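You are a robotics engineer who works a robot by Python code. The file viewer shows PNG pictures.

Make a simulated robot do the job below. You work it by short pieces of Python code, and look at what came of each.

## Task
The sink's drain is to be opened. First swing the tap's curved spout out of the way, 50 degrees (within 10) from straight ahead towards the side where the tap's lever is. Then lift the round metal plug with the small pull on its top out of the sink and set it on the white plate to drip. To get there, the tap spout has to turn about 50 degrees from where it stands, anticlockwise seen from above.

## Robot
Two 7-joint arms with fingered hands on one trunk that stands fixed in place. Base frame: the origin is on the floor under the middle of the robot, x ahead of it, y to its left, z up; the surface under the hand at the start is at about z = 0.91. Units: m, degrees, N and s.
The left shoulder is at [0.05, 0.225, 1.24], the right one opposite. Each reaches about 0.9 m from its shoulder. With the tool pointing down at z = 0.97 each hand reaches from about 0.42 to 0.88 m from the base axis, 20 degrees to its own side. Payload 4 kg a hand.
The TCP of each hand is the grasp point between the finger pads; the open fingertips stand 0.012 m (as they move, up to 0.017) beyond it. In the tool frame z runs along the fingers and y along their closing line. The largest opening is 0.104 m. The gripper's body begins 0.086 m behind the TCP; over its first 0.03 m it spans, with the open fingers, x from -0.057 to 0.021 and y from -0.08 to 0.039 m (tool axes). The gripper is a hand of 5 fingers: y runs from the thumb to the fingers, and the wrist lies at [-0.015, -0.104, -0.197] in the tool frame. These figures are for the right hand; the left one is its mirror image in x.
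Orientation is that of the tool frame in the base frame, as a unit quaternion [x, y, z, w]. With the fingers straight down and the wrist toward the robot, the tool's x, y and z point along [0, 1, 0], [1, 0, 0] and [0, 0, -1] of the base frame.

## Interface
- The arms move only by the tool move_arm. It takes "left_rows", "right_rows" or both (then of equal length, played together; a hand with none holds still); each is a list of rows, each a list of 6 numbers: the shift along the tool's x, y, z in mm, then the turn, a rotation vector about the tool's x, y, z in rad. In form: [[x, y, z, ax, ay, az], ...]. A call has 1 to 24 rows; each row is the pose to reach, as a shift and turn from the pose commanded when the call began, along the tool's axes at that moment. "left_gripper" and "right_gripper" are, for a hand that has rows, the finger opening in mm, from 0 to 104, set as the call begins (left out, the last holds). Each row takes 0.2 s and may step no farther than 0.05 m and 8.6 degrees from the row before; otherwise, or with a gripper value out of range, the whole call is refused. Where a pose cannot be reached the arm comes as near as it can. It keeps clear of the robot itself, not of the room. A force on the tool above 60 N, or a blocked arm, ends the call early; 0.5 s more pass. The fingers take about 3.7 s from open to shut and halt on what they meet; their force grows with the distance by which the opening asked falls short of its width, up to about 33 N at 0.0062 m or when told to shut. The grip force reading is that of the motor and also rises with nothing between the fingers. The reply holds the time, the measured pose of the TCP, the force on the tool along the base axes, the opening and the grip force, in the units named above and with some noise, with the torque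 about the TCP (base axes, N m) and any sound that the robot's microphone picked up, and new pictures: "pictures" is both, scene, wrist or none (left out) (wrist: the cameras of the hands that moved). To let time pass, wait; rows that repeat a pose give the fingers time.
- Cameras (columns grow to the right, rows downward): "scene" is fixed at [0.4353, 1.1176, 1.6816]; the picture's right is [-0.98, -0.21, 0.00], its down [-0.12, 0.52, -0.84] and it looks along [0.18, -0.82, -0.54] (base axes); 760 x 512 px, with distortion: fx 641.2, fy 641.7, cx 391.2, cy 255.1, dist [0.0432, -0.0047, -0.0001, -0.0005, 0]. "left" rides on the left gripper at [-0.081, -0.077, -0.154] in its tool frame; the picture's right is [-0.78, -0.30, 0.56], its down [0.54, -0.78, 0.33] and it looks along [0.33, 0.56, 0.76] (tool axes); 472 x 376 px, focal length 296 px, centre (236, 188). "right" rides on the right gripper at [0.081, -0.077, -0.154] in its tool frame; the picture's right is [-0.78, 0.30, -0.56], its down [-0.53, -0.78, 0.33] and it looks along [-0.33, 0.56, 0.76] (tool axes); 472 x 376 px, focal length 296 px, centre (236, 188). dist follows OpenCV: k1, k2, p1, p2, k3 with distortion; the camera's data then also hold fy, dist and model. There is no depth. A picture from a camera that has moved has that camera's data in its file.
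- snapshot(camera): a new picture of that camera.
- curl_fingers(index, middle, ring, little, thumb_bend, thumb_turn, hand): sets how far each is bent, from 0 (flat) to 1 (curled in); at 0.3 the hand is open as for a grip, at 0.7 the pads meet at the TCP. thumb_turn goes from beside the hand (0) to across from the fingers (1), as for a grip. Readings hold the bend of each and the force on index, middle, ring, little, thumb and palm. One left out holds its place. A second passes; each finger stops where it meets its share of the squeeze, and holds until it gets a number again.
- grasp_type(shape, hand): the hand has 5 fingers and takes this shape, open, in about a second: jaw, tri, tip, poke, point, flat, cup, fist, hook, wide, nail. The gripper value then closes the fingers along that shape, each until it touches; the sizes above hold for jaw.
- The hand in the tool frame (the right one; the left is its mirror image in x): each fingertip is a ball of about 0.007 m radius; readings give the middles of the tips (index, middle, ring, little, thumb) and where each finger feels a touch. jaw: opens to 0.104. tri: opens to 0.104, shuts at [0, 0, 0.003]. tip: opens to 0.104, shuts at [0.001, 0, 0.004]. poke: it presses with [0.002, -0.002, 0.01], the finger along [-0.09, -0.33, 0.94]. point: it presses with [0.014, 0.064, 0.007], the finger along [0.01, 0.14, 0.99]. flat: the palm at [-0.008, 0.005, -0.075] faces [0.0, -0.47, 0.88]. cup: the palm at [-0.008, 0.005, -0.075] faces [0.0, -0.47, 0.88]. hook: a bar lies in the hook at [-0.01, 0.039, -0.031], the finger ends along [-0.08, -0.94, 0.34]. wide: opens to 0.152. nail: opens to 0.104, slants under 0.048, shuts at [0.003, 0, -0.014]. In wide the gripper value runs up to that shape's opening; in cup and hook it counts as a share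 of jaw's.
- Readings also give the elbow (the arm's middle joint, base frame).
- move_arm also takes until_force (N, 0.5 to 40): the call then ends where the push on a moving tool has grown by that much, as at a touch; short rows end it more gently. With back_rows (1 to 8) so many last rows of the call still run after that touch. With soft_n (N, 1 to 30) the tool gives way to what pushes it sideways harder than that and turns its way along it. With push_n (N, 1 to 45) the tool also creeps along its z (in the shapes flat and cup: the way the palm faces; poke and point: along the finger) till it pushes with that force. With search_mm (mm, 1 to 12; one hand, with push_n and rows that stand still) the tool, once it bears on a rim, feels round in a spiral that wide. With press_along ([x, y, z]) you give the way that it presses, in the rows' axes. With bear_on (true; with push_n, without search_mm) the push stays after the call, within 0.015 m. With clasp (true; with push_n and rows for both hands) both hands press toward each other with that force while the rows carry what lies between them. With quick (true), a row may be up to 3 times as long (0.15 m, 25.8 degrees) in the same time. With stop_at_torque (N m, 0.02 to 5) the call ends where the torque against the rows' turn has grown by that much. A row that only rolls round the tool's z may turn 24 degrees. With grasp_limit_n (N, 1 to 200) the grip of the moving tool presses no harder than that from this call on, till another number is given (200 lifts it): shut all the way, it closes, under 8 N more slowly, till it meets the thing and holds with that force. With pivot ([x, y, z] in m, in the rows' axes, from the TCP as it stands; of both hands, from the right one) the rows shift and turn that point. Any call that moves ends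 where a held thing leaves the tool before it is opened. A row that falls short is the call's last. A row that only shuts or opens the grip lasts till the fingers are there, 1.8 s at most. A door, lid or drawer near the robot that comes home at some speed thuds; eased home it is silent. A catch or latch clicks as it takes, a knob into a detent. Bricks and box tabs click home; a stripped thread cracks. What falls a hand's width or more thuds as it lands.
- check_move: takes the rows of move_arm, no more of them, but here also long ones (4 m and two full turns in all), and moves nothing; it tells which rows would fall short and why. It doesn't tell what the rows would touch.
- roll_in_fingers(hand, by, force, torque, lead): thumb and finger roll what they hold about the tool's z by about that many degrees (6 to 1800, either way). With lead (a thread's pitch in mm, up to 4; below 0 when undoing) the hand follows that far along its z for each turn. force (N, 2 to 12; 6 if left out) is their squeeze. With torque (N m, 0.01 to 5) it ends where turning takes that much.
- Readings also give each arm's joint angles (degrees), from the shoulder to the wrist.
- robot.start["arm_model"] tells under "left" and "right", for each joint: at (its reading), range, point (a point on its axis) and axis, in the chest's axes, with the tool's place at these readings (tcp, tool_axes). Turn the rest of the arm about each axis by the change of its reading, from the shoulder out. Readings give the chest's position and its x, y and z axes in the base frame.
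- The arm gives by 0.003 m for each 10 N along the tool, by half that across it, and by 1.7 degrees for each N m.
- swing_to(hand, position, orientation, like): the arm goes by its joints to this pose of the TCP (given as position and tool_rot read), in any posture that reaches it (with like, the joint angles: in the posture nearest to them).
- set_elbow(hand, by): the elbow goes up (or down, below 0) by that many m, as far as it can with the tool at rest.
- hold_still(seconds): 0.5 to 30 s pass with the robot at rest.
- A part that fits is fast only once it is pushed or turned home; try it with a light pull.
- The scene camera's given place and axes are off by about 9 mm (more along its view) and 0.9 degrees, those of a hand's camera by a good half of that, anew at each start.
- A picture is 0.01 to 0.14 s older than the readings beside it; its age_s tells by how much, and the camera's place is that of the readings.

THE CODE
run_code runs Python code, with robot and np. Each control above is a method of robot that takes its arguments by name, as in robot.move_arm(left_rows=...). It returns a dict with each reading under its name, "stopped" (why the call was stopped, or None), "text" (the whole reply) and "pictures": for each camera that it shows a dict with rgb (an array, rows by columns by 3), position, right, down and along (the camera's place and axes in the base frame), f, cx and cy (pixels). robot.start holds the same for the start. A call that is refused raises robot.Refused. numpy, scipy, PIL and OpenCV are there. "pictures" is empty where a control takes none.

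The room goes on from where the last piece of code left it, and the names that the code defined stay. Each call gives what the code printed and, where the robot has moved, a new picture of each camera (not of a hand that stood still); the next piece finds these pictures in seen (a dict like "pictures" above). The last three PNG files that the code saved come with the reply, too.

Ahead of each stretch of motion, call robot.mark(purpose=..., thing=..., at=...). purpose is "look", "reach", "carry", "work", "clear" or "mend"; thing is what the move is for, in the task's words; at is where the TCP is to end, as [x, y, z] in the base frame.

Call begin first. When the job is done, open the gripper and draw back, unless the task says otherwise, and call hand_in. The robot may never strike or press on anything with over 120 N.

Request:
begin()

```text
The code runs in /workdir/runs/start0.
time_s: 0.0
left_position: [0.4114, 0.3202, 1.2644]
left_tool_rot: [0.583, 0.813, 0.0, 0.0]
left_ft_force: [-0.6, -0.9, 0.7]
left_torque: [0.0, 0.0, -0.01]
left_grip_width: 0.1035
left_gripper_force: 0.1
left_shape: jaw
left_bend: [0.3, 0.3, 0.3, 0.3, 0.3, 0.97]
left_finger forces: [0.1, 0.0, 0.1, 0.1, 0.0, 0.0]
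left_fingertips: [[-0.0054, 0.0575, 0.0033], [0.0116, 0.0585, 0.0041], [0.028, 0.0599, -0.0009], [0.0428, 0.0569, -0.0192], [0.001, -0.0597, 0.0021]]
left_joint angles: [-4.6, 116.7, 37.3, 125.1, 96.3, -82.4, 66.6]
left_elbow: [0.0787, 0.5294, 1.4055]
right_position: [0.5457, 0.0007, 1.3656]
right_tool_rot: [0.583, 0.812, 0.0, 0.0]
right_ft_force: [0.7, 0.2, -0.1]
right_torque: [-0.01, -0.01, -0.02]
right_grip_width: 0.1036
right_gripper_force: 0.1
right_shape: jaw
right_bend: [0.3, 0.3, 0.3, 0.3, 0.3, 0.97]
right_finger forces: [0.0, 0.0, 0.0, 0.0, 0.0, 0.0]
right_fingertips: [[0.0068, 0.0584, 0.0031], [-0.0105, 0.059, 0.0046], [-0.0285, 0.0588, 0.0005], [-0.0429, 0.0572, -0.0199], [0.0003, -0.0587, 0.0022]]
right_joint angles: [114.0, 17.2, -67.4, 80.7, -98.8, 97.1, -134.6]
right_elbow: [0.3553, -0.3116, 1.3878]
chest position: [-0.0002, 0.0005, 1.2404]
chest axes: [[1.0, 0.0, 0.0], [0.0, 1.0, 0.0], [0.0, 0.0, 1.0]]
at 0 s; pictures: scene, right, left
```

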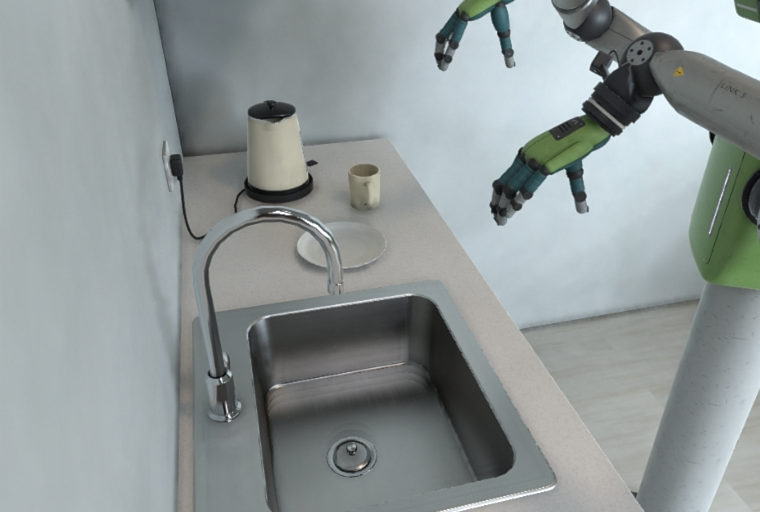

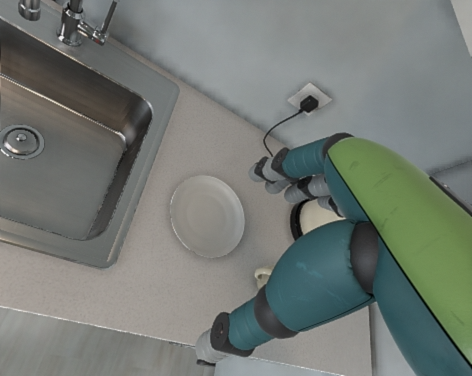

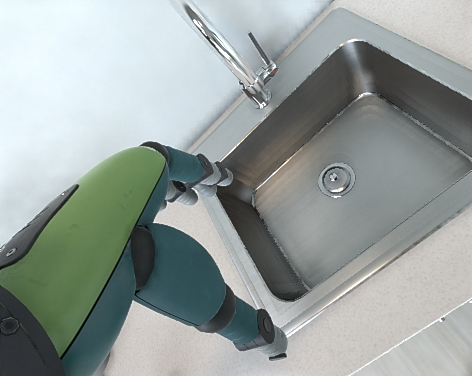

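```python
from PIL import Image
import cv2, json
S=robot.start
print(S.keys())
for k,p in S['pictures'].items():
    print(k,{a:(b if a!='rgb' else b.shape) for a,b in p.items()})
    im=Image.fromarray(p['rgb']); im.resize((im.width*2,im.height*2),Image.LANCZOS).save(f'{k}0.png')
print(S['arm_model'])
```

```text
dict_keys(['stopped', 'text', 'time_s', 'left_position', 'left_tool_rot', 'left_ft_force', 'left_torque', 'left_grip_width', 'left_gripper_force', 'left_shape', 'left_bend', 'left_finger forces', 'left_fingertips', 'left_joint angles', 'left_elbow', 'right_position', 'right_tool_rot', 'right_ft_force', 'right_torque', 'right_grip_width', 'right_gripper_force', 'right_shape', 'right_bend', 'right_finger forces', 'right_fingertips', 'right_joint angles', 'right_elbow', 'chest position', 'chest axes', 'pictures', 'arm_model'])
scene {'position': array([0.4353, 1.1176, 1.6816]), 'right': array([-0.9767, -0.2145,  0.    ]), 'down': array([-0.1153,  0.5248, -0.8434]), 'along': array([ 0.1809, -0.8237, -0.5373]), 'f': 641.2, 'cx': 391.2, 'cy': 255.1, 'fy': 641.7, 'dist': array([ 0.0432, -0.0047, -0.0001, -0.0005,  0.    ]), 'model': 'radial', 'age_s': 0.027, 'rgb': (512, 760, 3)}
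right {'position': array([0.4471, 0.0527, 1.5196]), 'right': array([ 0.5271, -0.642 ,  0.5569]), 'down': array([-0.5661, -0.754 , -0.3332]), 'along': array([ 0.6338, -0.1396, -0.7608]), 'f': 296.1, 'cx': 236.0, 'cy': 188.0, 'age_s': 0.044, 'rgb': (376, 472, 3)}
left {'position': array([0.364 , 0.2187, 1.4203]), 'right': array([-0.0337, -0.83  , -0.5568]), 'down': array([-0.9065,  0.26  , -0.3327]), 'along': array([ 0.4209,  0.4935, -0.7611]), 'f': 296.1, 'cx': 236.0, 'cy': 188.0, 'age_s': 0.026, 'rgb': (376, 472, 3)}
{'left': {'at': [-4.55, 116.68, 37.25, 125.12, 96.34, -82.43, 66.64], 'range': [[-66.0, 170.0], [-23.0, 147.0], [-147.0, 147.0], [2.0, 144.0], [-164.0, 164.0], [-115.0, 115.0], [-172.0, 172.0]], 'point': [[0.05, 0.155, 0.0], [0.05, 0.225, 0.0], [0.0537, 0.3188, 0.047], [0.0792, 0.5323, 0.1662], [0.1595, 0.466, 0.1929], [0.3084, 0.3008, 0.2225], [0.3398, 0.3113, 0.1786]], 'axis': [[0.0, -1.0, 0.0], [0.9968, 0.0, -0.0793], [-0.0356, -0.8935, -0.4476], [0.547, 0.3574, -0.757], [-0.6636, 0.7364, -0.1318], [-0.5676, -0.6104, -0.5524], [-0.5705, -0.1922, 0.7985]], 'slides': [False, False, False, False, False, False, False], 'tcp': [0.4122, 0.3199, 0.0253], 'tool_axes': [[-0.3199, 0.9475, -0.0005], [0.9475, 0.3199, 0.0002], [0.0003, -0.0004, -1.0]]}, 'right': {'at': [114.02, 17.17, -67.43, 80.72, -98.84, 97.08, -134.64], 'range': [[-66.0, 170.0], [-23.0, 147.0], [-147.0, 147.0], [2.0, 144.0], [-164.0, 164.0], [-115.0, 115.0], [-172.0, 172.0]], 'point': [[0.05, -0.155, 0.0], [0.05, -0.225, 0.0], [0.1416, -0.256, 0.0408], [0.3573, -0.3107, 0.1453], [0.3988, -0.2324, 0.2062], [0.4509, -0.0477, 0.3225], [0.4823, -0.0371, 0.2786]], 'axis': [[0.0, -1.0, 0.0], [0.407, 0.0, -0.9134], [0.8727, -0.2952, 0.3888], [-0.4793, -0.3667, 0.7974], [0.2323, 0.8231, 0.5182], [-0.7626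, 0.4848, -0.4282], [0.5705, 0.192, -0.7986]], 'slides': [False, False, False, False, False, False, False], 'tcp': [0.5451, -0.0002, 0.1253], 'tool_axes': [[-0.3189, 0.9478, 0.0001], [0.9478, 0.3189, 0.0001], [0.0001, 0.0001, -1.0]]}}
at 0 s; pictures: scene0.png, right0.png, left0.png
```

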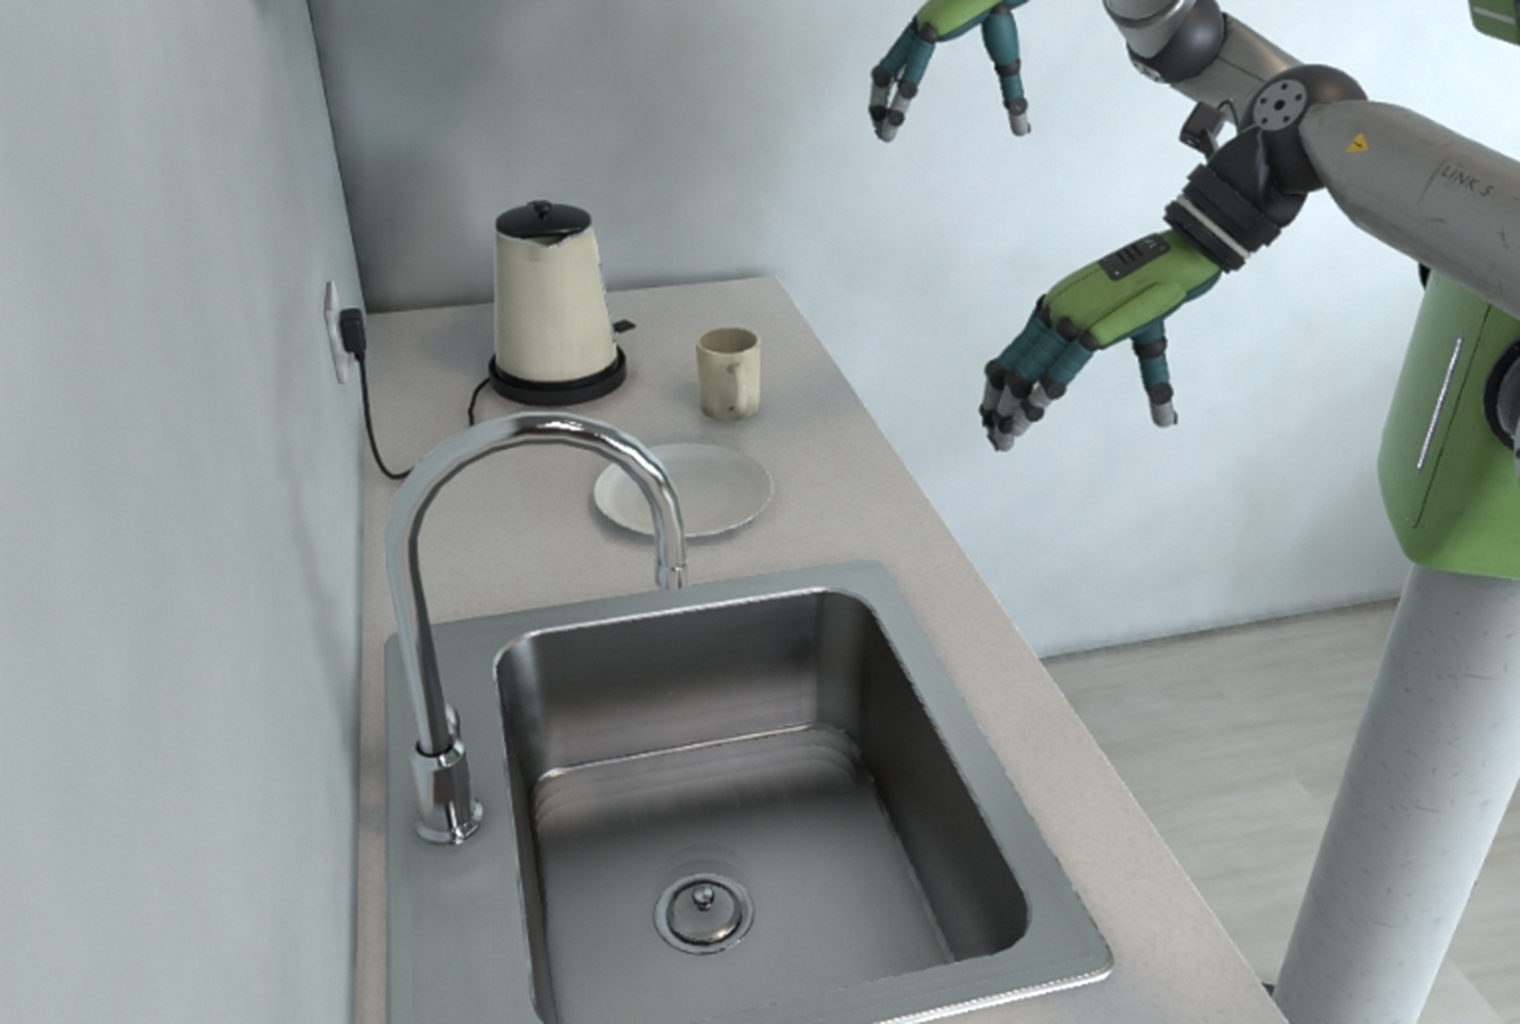

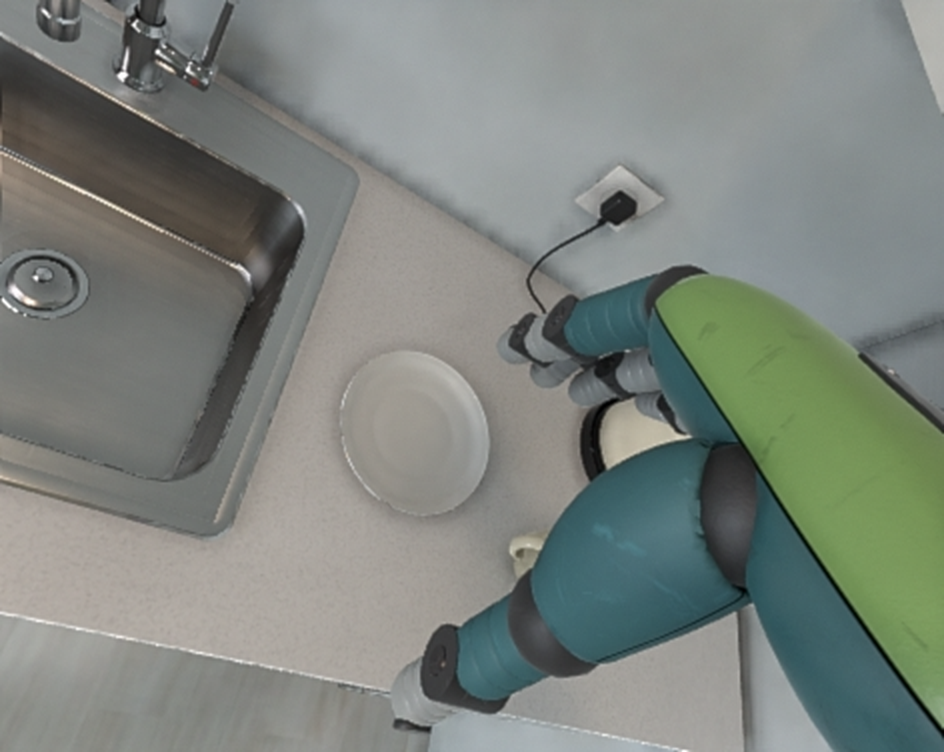

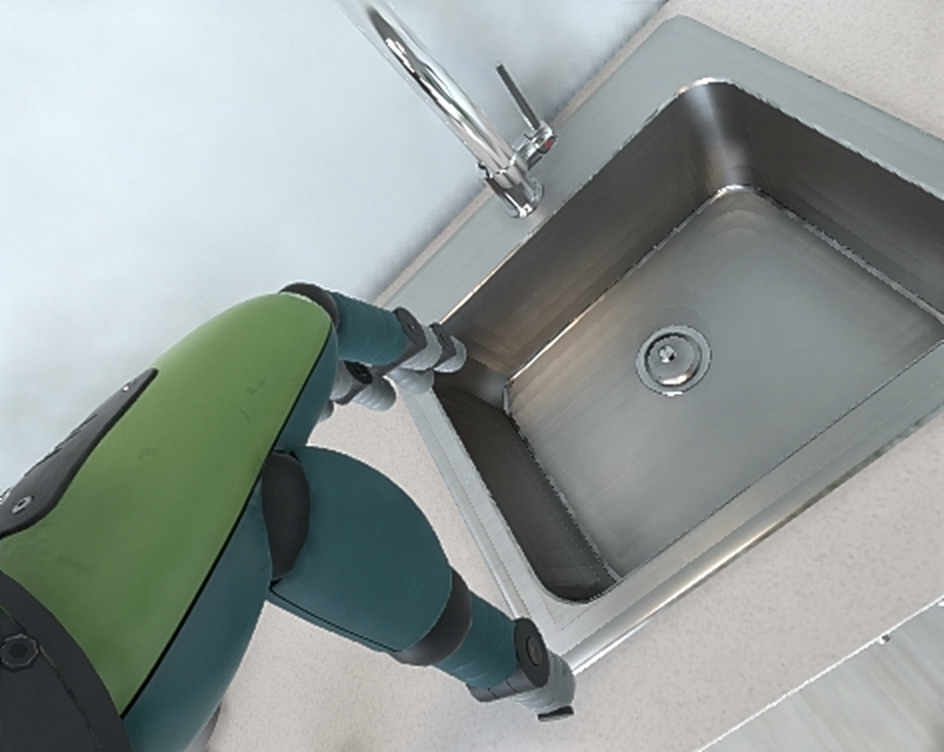

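```python
from scipy.spatial.transform import Rotation as Rot
P0=S['pictures']
def ray(p,u,v):
    if 'dist' in p:
        K=np.array([[p['f'],0,p['cx']],[0,p['fy'],p['cy']],[0,0,1]])
        x,y=cv2.undistortPoints(np.array([[[u,v]]],float),K,np.array(p['dist']))[0,0]
    else:
        x,y=(u-p['cx'])/p['f'],(v-p['cy'])/p['f']
    d=x*np.array(p['right'])+y*np.array(p['down'])+np.array(p['along'])
    return np.array(p['position']),d/np.linalg.norm(d)
def proj(p,X):
    X=np.atleast_2d(X)-p['position']
    c=np.stack([X@p['right'],X@p['down'],X@p['along']],1)
    if 'dist' in p:
        K=np.array([[p['f'],0,p['cx']],[0,p['fy'],p['cy']],[0,0,1]])
        return cv2.projectPoints(c,np.zeros(3),np.zeros(3),K,np.array(p['dist']))[0][:,0]
    return np.stack([p['cx']+p['f']*c[:,0]/c[:,2],p['cy']+p['f']*c[:,1]/c[:,2]],1)
def tri(obs):
    A=np.zeros((3,3));b=np.zeros(3);R=[]
    for p,u,v in obs:
        o,d=ray(p,u,v);M=np.eye(3)-np.outer(d,d);A+=M;b+=M@o;R.append((o,M))
    X=np.linalg.solve(A,b)
    return X,[round(float(np.linalg.norm(M@(X-o))),4) for o,M in R]
def onz(p,u,v,z):
    o,d=ray(p,u,v);return o+d*(z-o[2])/d[2]
def crop(p,u0,v0,u1,v1,s,name,grid=10):
    a=p['rgb'][v0:v1,u0:u1]
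    im=cv2.resize(a,None,fx=s,fy=s,interpolation=cv2.INTER_CUBIC)
    if grid:
        for u in range((u0//grid+1)*grid,u1,grid):
            x=int((u-u0+.5)*s); cv2.line(im,(x,0),(x,8),(255,0,0),1); cv2.putText(im,str(u),(x-12,20),0,.35,(255,0,0),1)
        for v in range((v0//grid+1)*grid,v1,grid):
            y=int((v-v0+.5)*s); cv2.line(im,(0,y),(8,y),(255,0,0),1); cv2.putText(im,str(v),(10,y+4),0,.35,(255,0,0),1)
    if name: Image.fromarray(im).save(name)
    return im
crop(P0['scene'],180,190,400,490,4,'a.png')
crop(P0['right'],0,0,130,170,6,'b.png')
crop(P0['left'],160,0,370,210,5,'c.png')
```

```text
at 0 s; pictures: a.png, b.png, c.png
```

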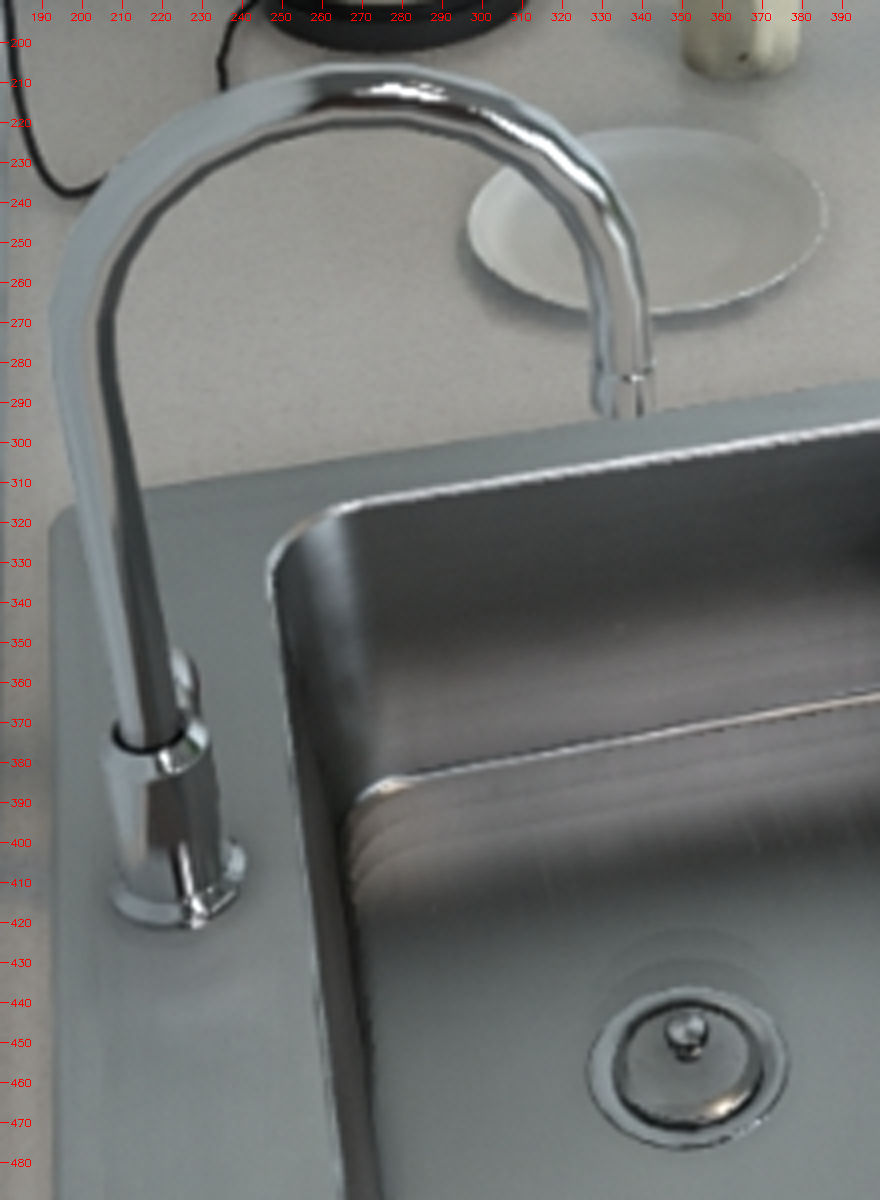

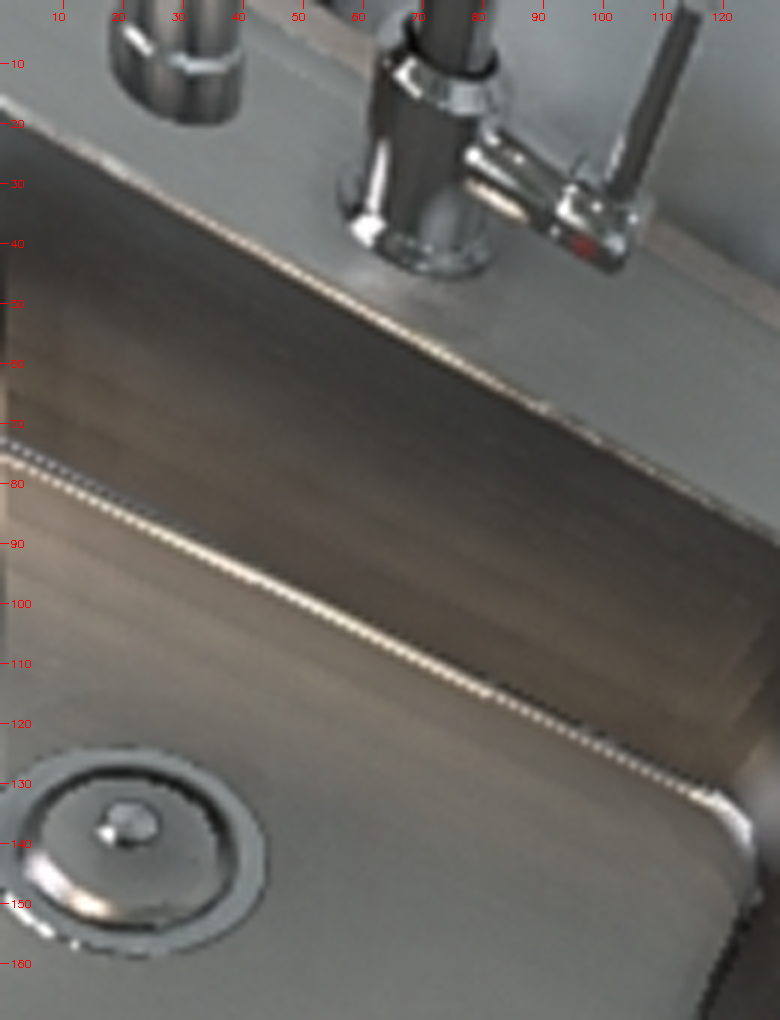

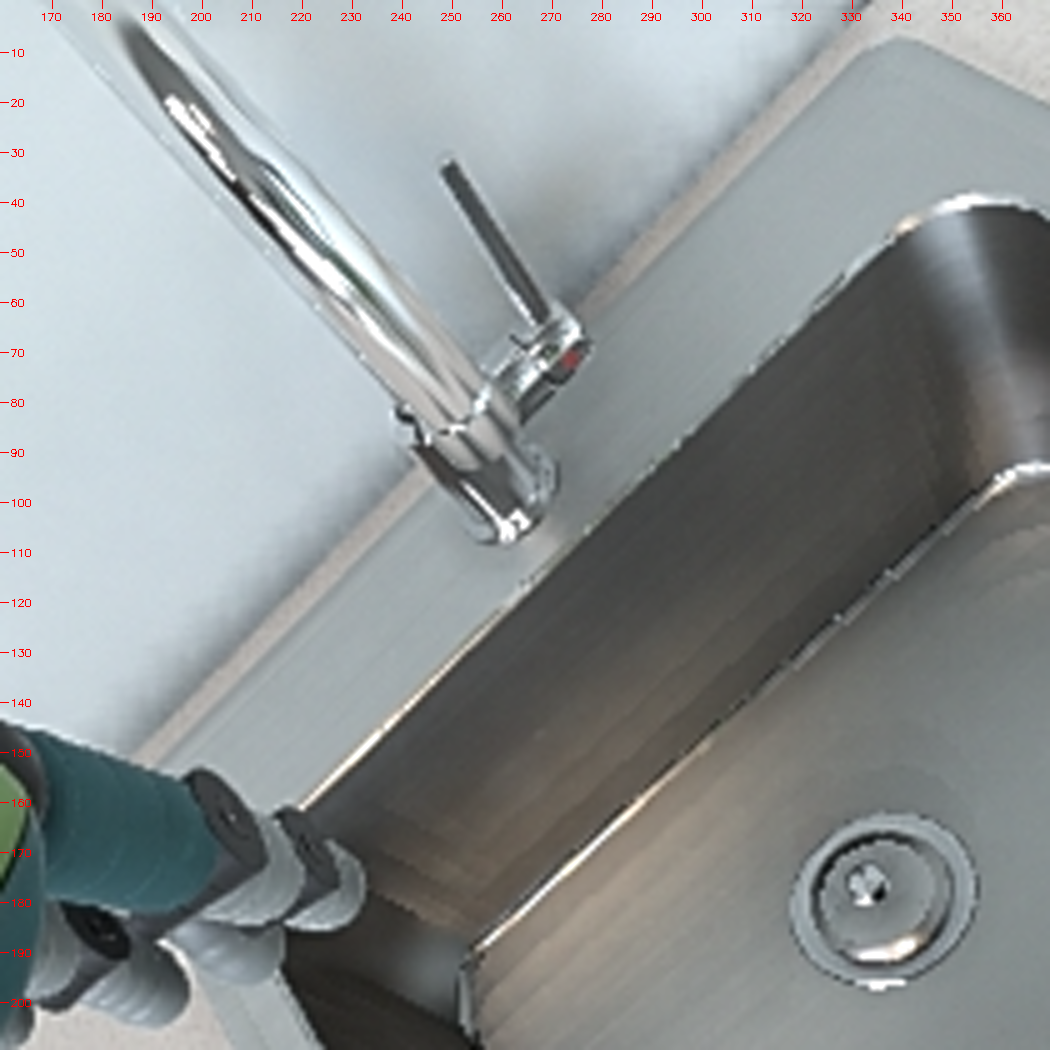

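```python
np.set_printoptions(precision=4,suppress=True)
sc,R0,L0=P0['scene'],P0['right'],P0['left']
print('knob',tri([(sc,351.3,446.5),(R0,21.5,136.5),(L0,333,176.5)]))
print('knob LR',tri([(R0,21.5,136.5),(L0,333,176.5)]))
print('ring',tri([(sc,351.5,456.3),(R0,21,141.5),(L0,336.5,179.7)]))
print('base',tri([(sc,224,409),(R0,69.5,34.5),(L0,261.5,98)]))
print('collar',tri([(sc,216.5,372),(R0,74.5,7)]))
print('red',tri([(R0,96.5,40),(L0,273.5,71.3)]))
print('lever tip',tri([(R0,114.5,1),(L0,249,32)]))
print('spout end',tri([(sc,335,291),(R0,29.5,13),(L0,255,86)]))
print('spout end',tri([(R0,29.5,13),(L0,255,86)]))
print('plate',tri([(sc,341.5,244.8),(R0,207,216)]))
for n,p,pts in [('sc',sc,[(192,318),(440,280),(557,486),(248,330),(420,293),(515,465),(389,138),(182,158),(640,505)]),('R',R0,[(180,85),(113,268),(152,103),(95,240),(0,306),(190,346)]),('L',L0,[(338,7),(353,38),(290,302),(350,375),(471,300)])]:
    for u,v in pts: print(n,u,v,onz(p,u,v,0.91))
crop(sc,320,425,385,485,14,'a.png',5)
crop(R0,0,115,55,170,14,'b.png',5)
crop(L0,310,155,365,205,14,'c.png',5)
```

```text
knob (array([0.6773, 0.363 , 0.7725]), [0.0031, 0.0066, 0.0045])
knob LR (array([0.6953, 0.3766, 0.7312]), [0.0019, 0.0019])
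ring (array([0.6777, 0.363 , 0.747 ]), [0.003, 0.0055, 0.0032])
base (array([0.856 , 0.4576, 0.9236]), [0.003, 0.0072, 0.0048])
collar (array([0.8582, 0.4549, 1.002 ]), [0.004, 0.004])
red (array([0.8992, 0.4173, 0.9378]), [0.0019, 0.0019])
lever tip (array([0.9186, 0.4173, 1.0443]), [0.0014, 0.0014])
spout end (array([0.6906, 0.3705, 1.1193]), [0.0048, 0.0084, 0.0047])
spout end (array([0.7137, 0.387 , 1.0954]), [0.0013, 0.0013])
plate (array([ 0.808 , -0.0489,  0.9346]), [0.0037, 0.0037])
sc 192 318 [1.0226 0.2382 0.91  ]
sc 440 280 [0.5735 0.0081 0.91  ]
sc 557 486 [0.3332 0.4813 0.91  ]
sc 248 330 [0.9027 0.2496 0.91  ]
sc 420 293 [0.6065 0.0631 0.91  ]
sc 515 465 [0.3933 0.4576 0.91  ]
sc 389 138 [ 0.8481 -0.73    0.91  ]
sc 182 158 [ 1.4035 -0.4486  0.91  ]
sc 640 505 [0.2221 0.4874 0.91  ]
R 180 85 [1.0411 0.251  0.91  ]
R 113 268 [0.5946 0.0095 0.91  ]
R 152 103 [0.9261 0.2445 0.91  ]
R 95 240 [0.6064 0.0716 0.91  ]
R 0 306 [0.4417 0.0853 0.91  ]
R 190 346 [ 0.5957 -0.2103  0.91  ]
L 338 7 [1.0199 0.2518 0.91  ]
L 353 38 [0.9084 0.2399 0.91  ]
L 290 302 [0.3979 0.4465 0.91  ]
L 350 375 [0.2932 0.3642 0.91  ]
L 471 300 [0.3837 0.193  0.91  ]
at 0 s; pictures: a.png, b.png, c.png
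```

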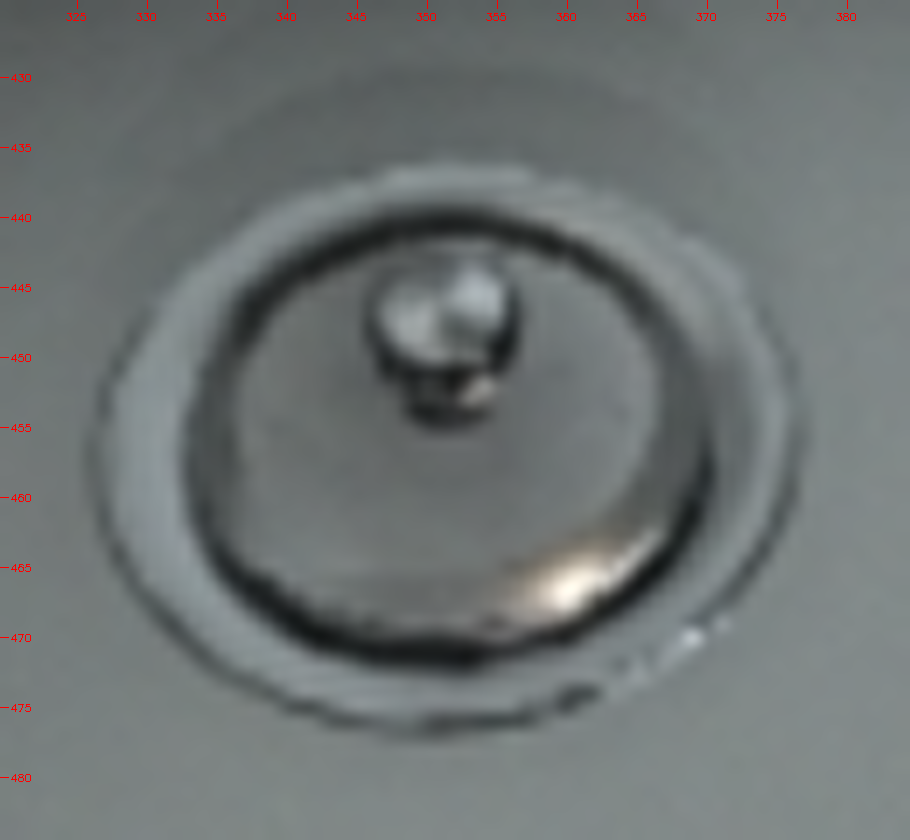

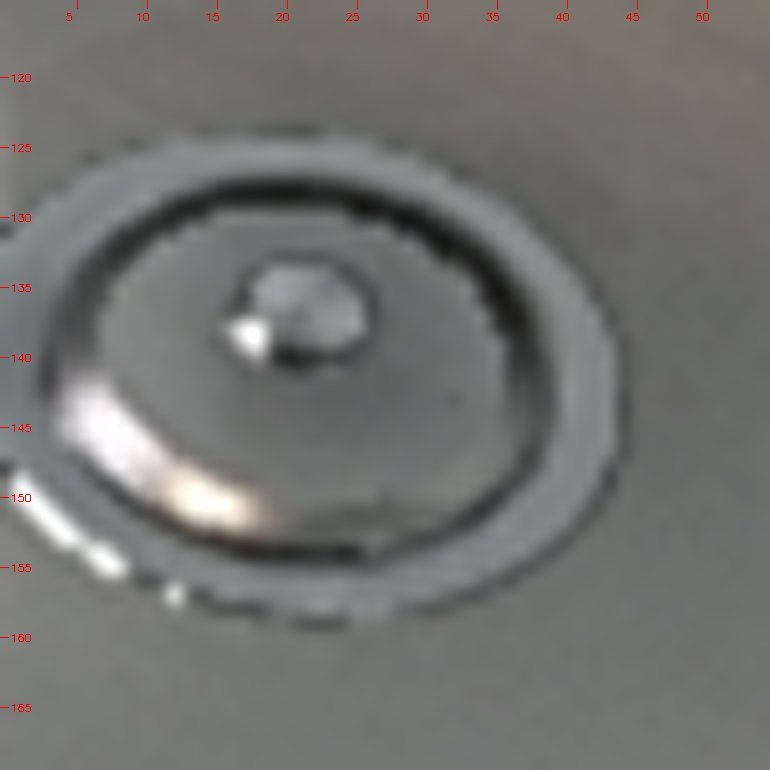

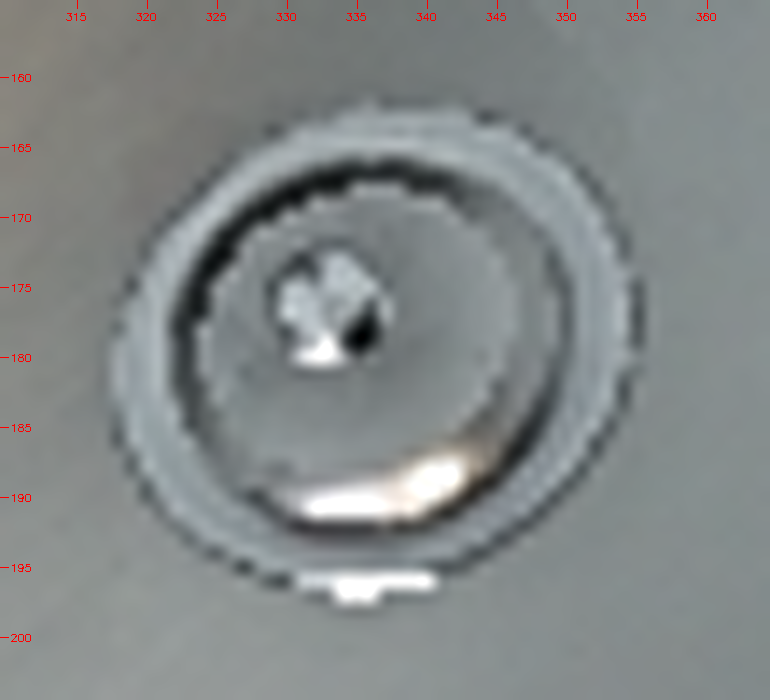

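```python
def pose(r,h='left'):
    return np.array(r[h+'_position']),Rot.from_quat(r[h+'_tool_rot']).as_matrix()
def tips(r,h='left'):
    p,R=pose(r,h);return p+np.array(r[h+'_fingertips'])@R.T
def overlay(p,X,box,s,name,col=(255,0,0),rad=3,grid=10):
    im=crop(p,*box,s,None,grid)
    for u,v in proj(p,X):
        if abs(u)<5000 and abs(v)<5000: cv2.circle(im,(int((u-box[0]+.5)*s),int((v-box[1]+.5)*s)),rad,col,-1)
    if name: Image.fromarray(im).save(name)
    return im
overlay(sc,np.vstack([tips(S),tips(S,'right')]),(420,20,610,240),5,'a.png')
overlay(L0,tips(S),(150,140,310,376),5,'b.png')
overlay(R0,tips(S,'right'),(180,140,350,376),5,'c.png')
print(proj(sc,np.vstack([tips(S),tips(S,'right')])),proj(L0,tips(S)),proj(R0,tips(S,'right')))
```

```text
[[491.1342 210.7737]
 [493.3959 217.3589]
 [495.7113 220.1268]
 [502.1002 213.1873]
 [576.245  207.6065]
 [434.7156  66.1748]
 [432.6902  64.1608]
 [431.2161  58.8357]
 [431.2022  44.6779]
 [500.9333  62.2314]] [[222.416  173.1773]
 [205.9146 184.8036]
 [185.8004 192.6147]
 [155.4097 198.4722]
 [272.0463 343.7936]] [[249.1756 170.0637]
 [265.4436 182.7344]
 [285.9927 193.6239]
 [318.6441 196.8144]
 [199.6494 341.7191]]
at 0 s; pictures: a.png, b.png, c.png
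```

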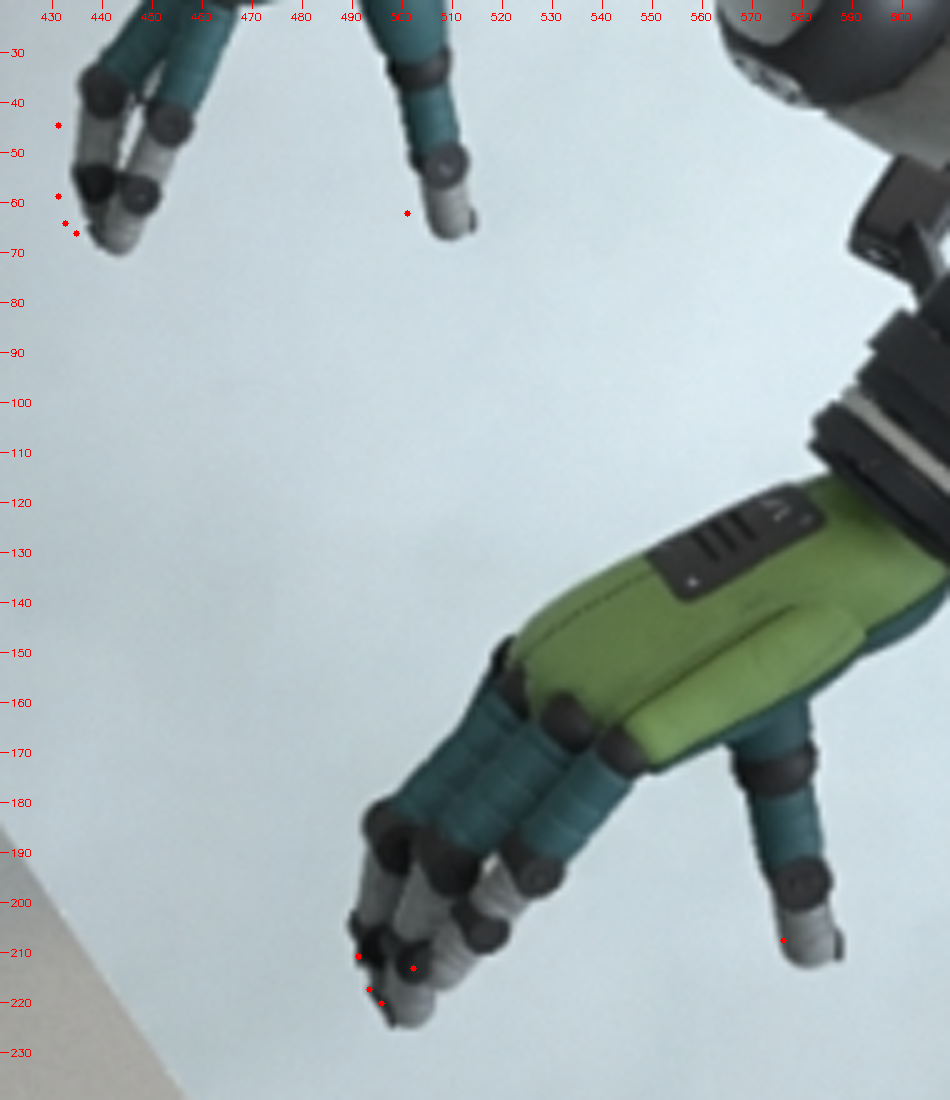

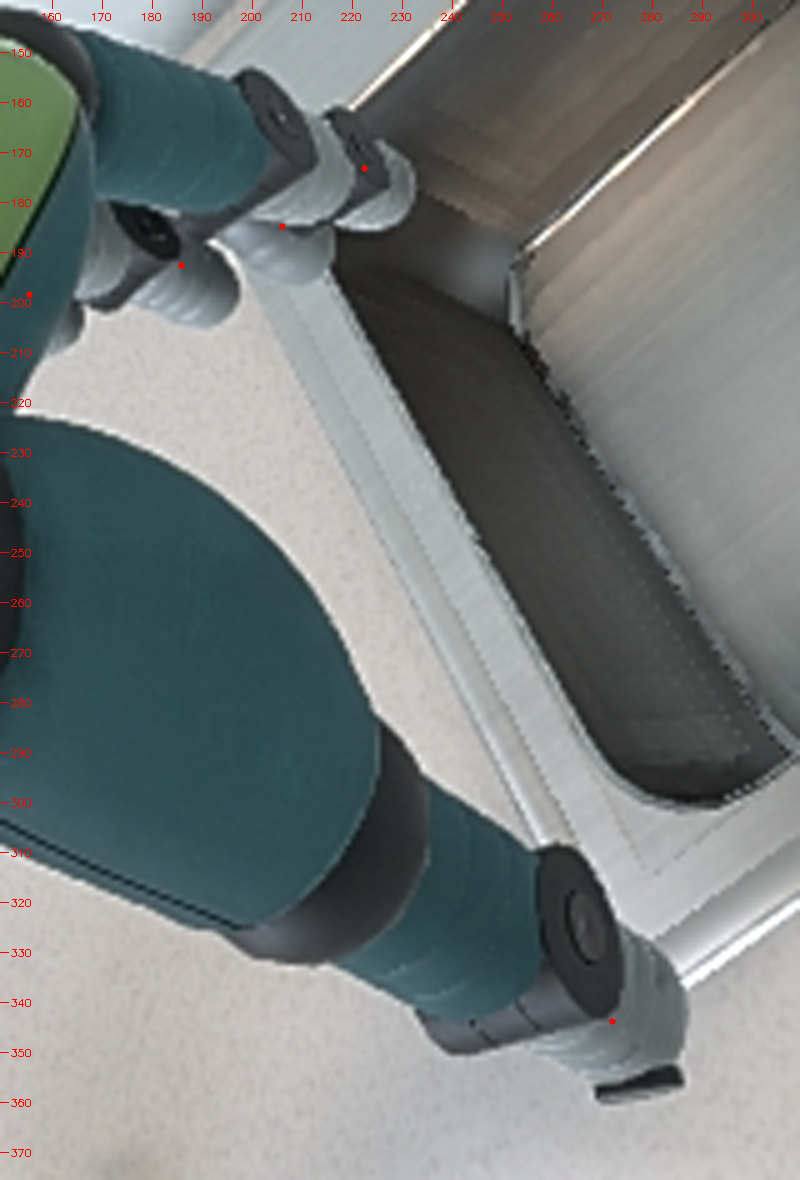

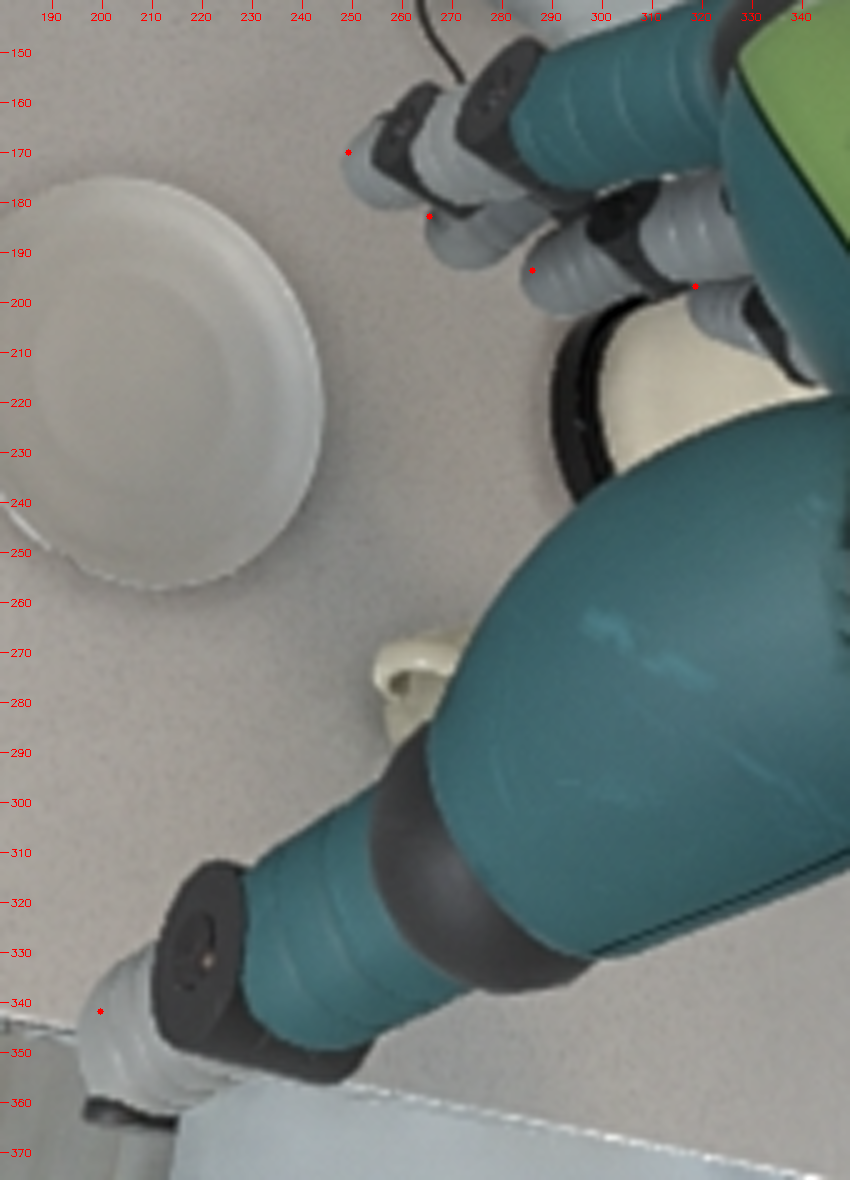

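```python
from scipy.optimize import least_squares
from scipy.ndimage import map_coordinates, gaussian_filter
def gray(p): return gaussian_filter(p['rgb'].astype(float).mean(2),0.7)
def edge_pts(p,a,b,n=10,w=3,mode='grad'):
    g=gray(p);a=np.array(a,float);b=np.array(b,float);t=(b-a)/np.linalg.norm(b-a);nn=np.array([-t[1],t[0]]);out=[]
    ss=np.arange(-w,w+.01,.1)
    for k in np.linspace(0,1,n):
        c=a+(b-a)*k
        pr=np.mean([map_coordinates(g,[(c+j*t)[1]+ss*nn[1],(c+j*t)[0]+ss*nn[0]],order=3,mode='nearest') for j in range(-3,4)],0)
        i=np.argmax(np.abs(np.gradient(pr))) if mode=='grad' else np.argmax(pr)
        out.append(c+ss[i]*nn)
    return np.array(out)
lines={ # name:(axis along: 't' or 'n'), obs
 'rim_right':('n',[('scene',(222,310.5),(322,294)),('scene',(350,290.5),(428,280.5)),('right',(178,97),(118,260)),('left',(347,9),(468,68))]),
 'rim_back':('t',[('scene',(192,330),(193,505)),('right',(112,43),(174,81)),('left',(328,13),(282,59)),('left',(235,108),(198,146))]),
 'rim_front':('t',[('scene',(443,286),(553,472)),('right',(3,242),(100,267))]),
 'cnt_front':('t',[('scene',(393,145),(640,503)),('right',(3,306),(190,346)),('left',(355,372),(468,302))]),
}
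LO=[]
ims={k:cv2.resize(P0[k]['rgb'],None,fx=2,fy=2,interpolation=cv2.INTER_CUBIC) for k in P0}
for n,(ax,obs) in lines.items():
    for c,a,b in obs:
        e=edge_pts(P0[c],a,b);LO.append((n,ax,c,e))
        for u,v in e: cv2.circle(ims[c],(int(u*2+1),int(v*2+1)),2,(255,0,0),-1)
for k,nm in zip(ims,'abc'): Image.fromarray(ims[k]).save(nm+'.png')
```

```text
at 0 s; pictures: a.png, b.png, c.png
```

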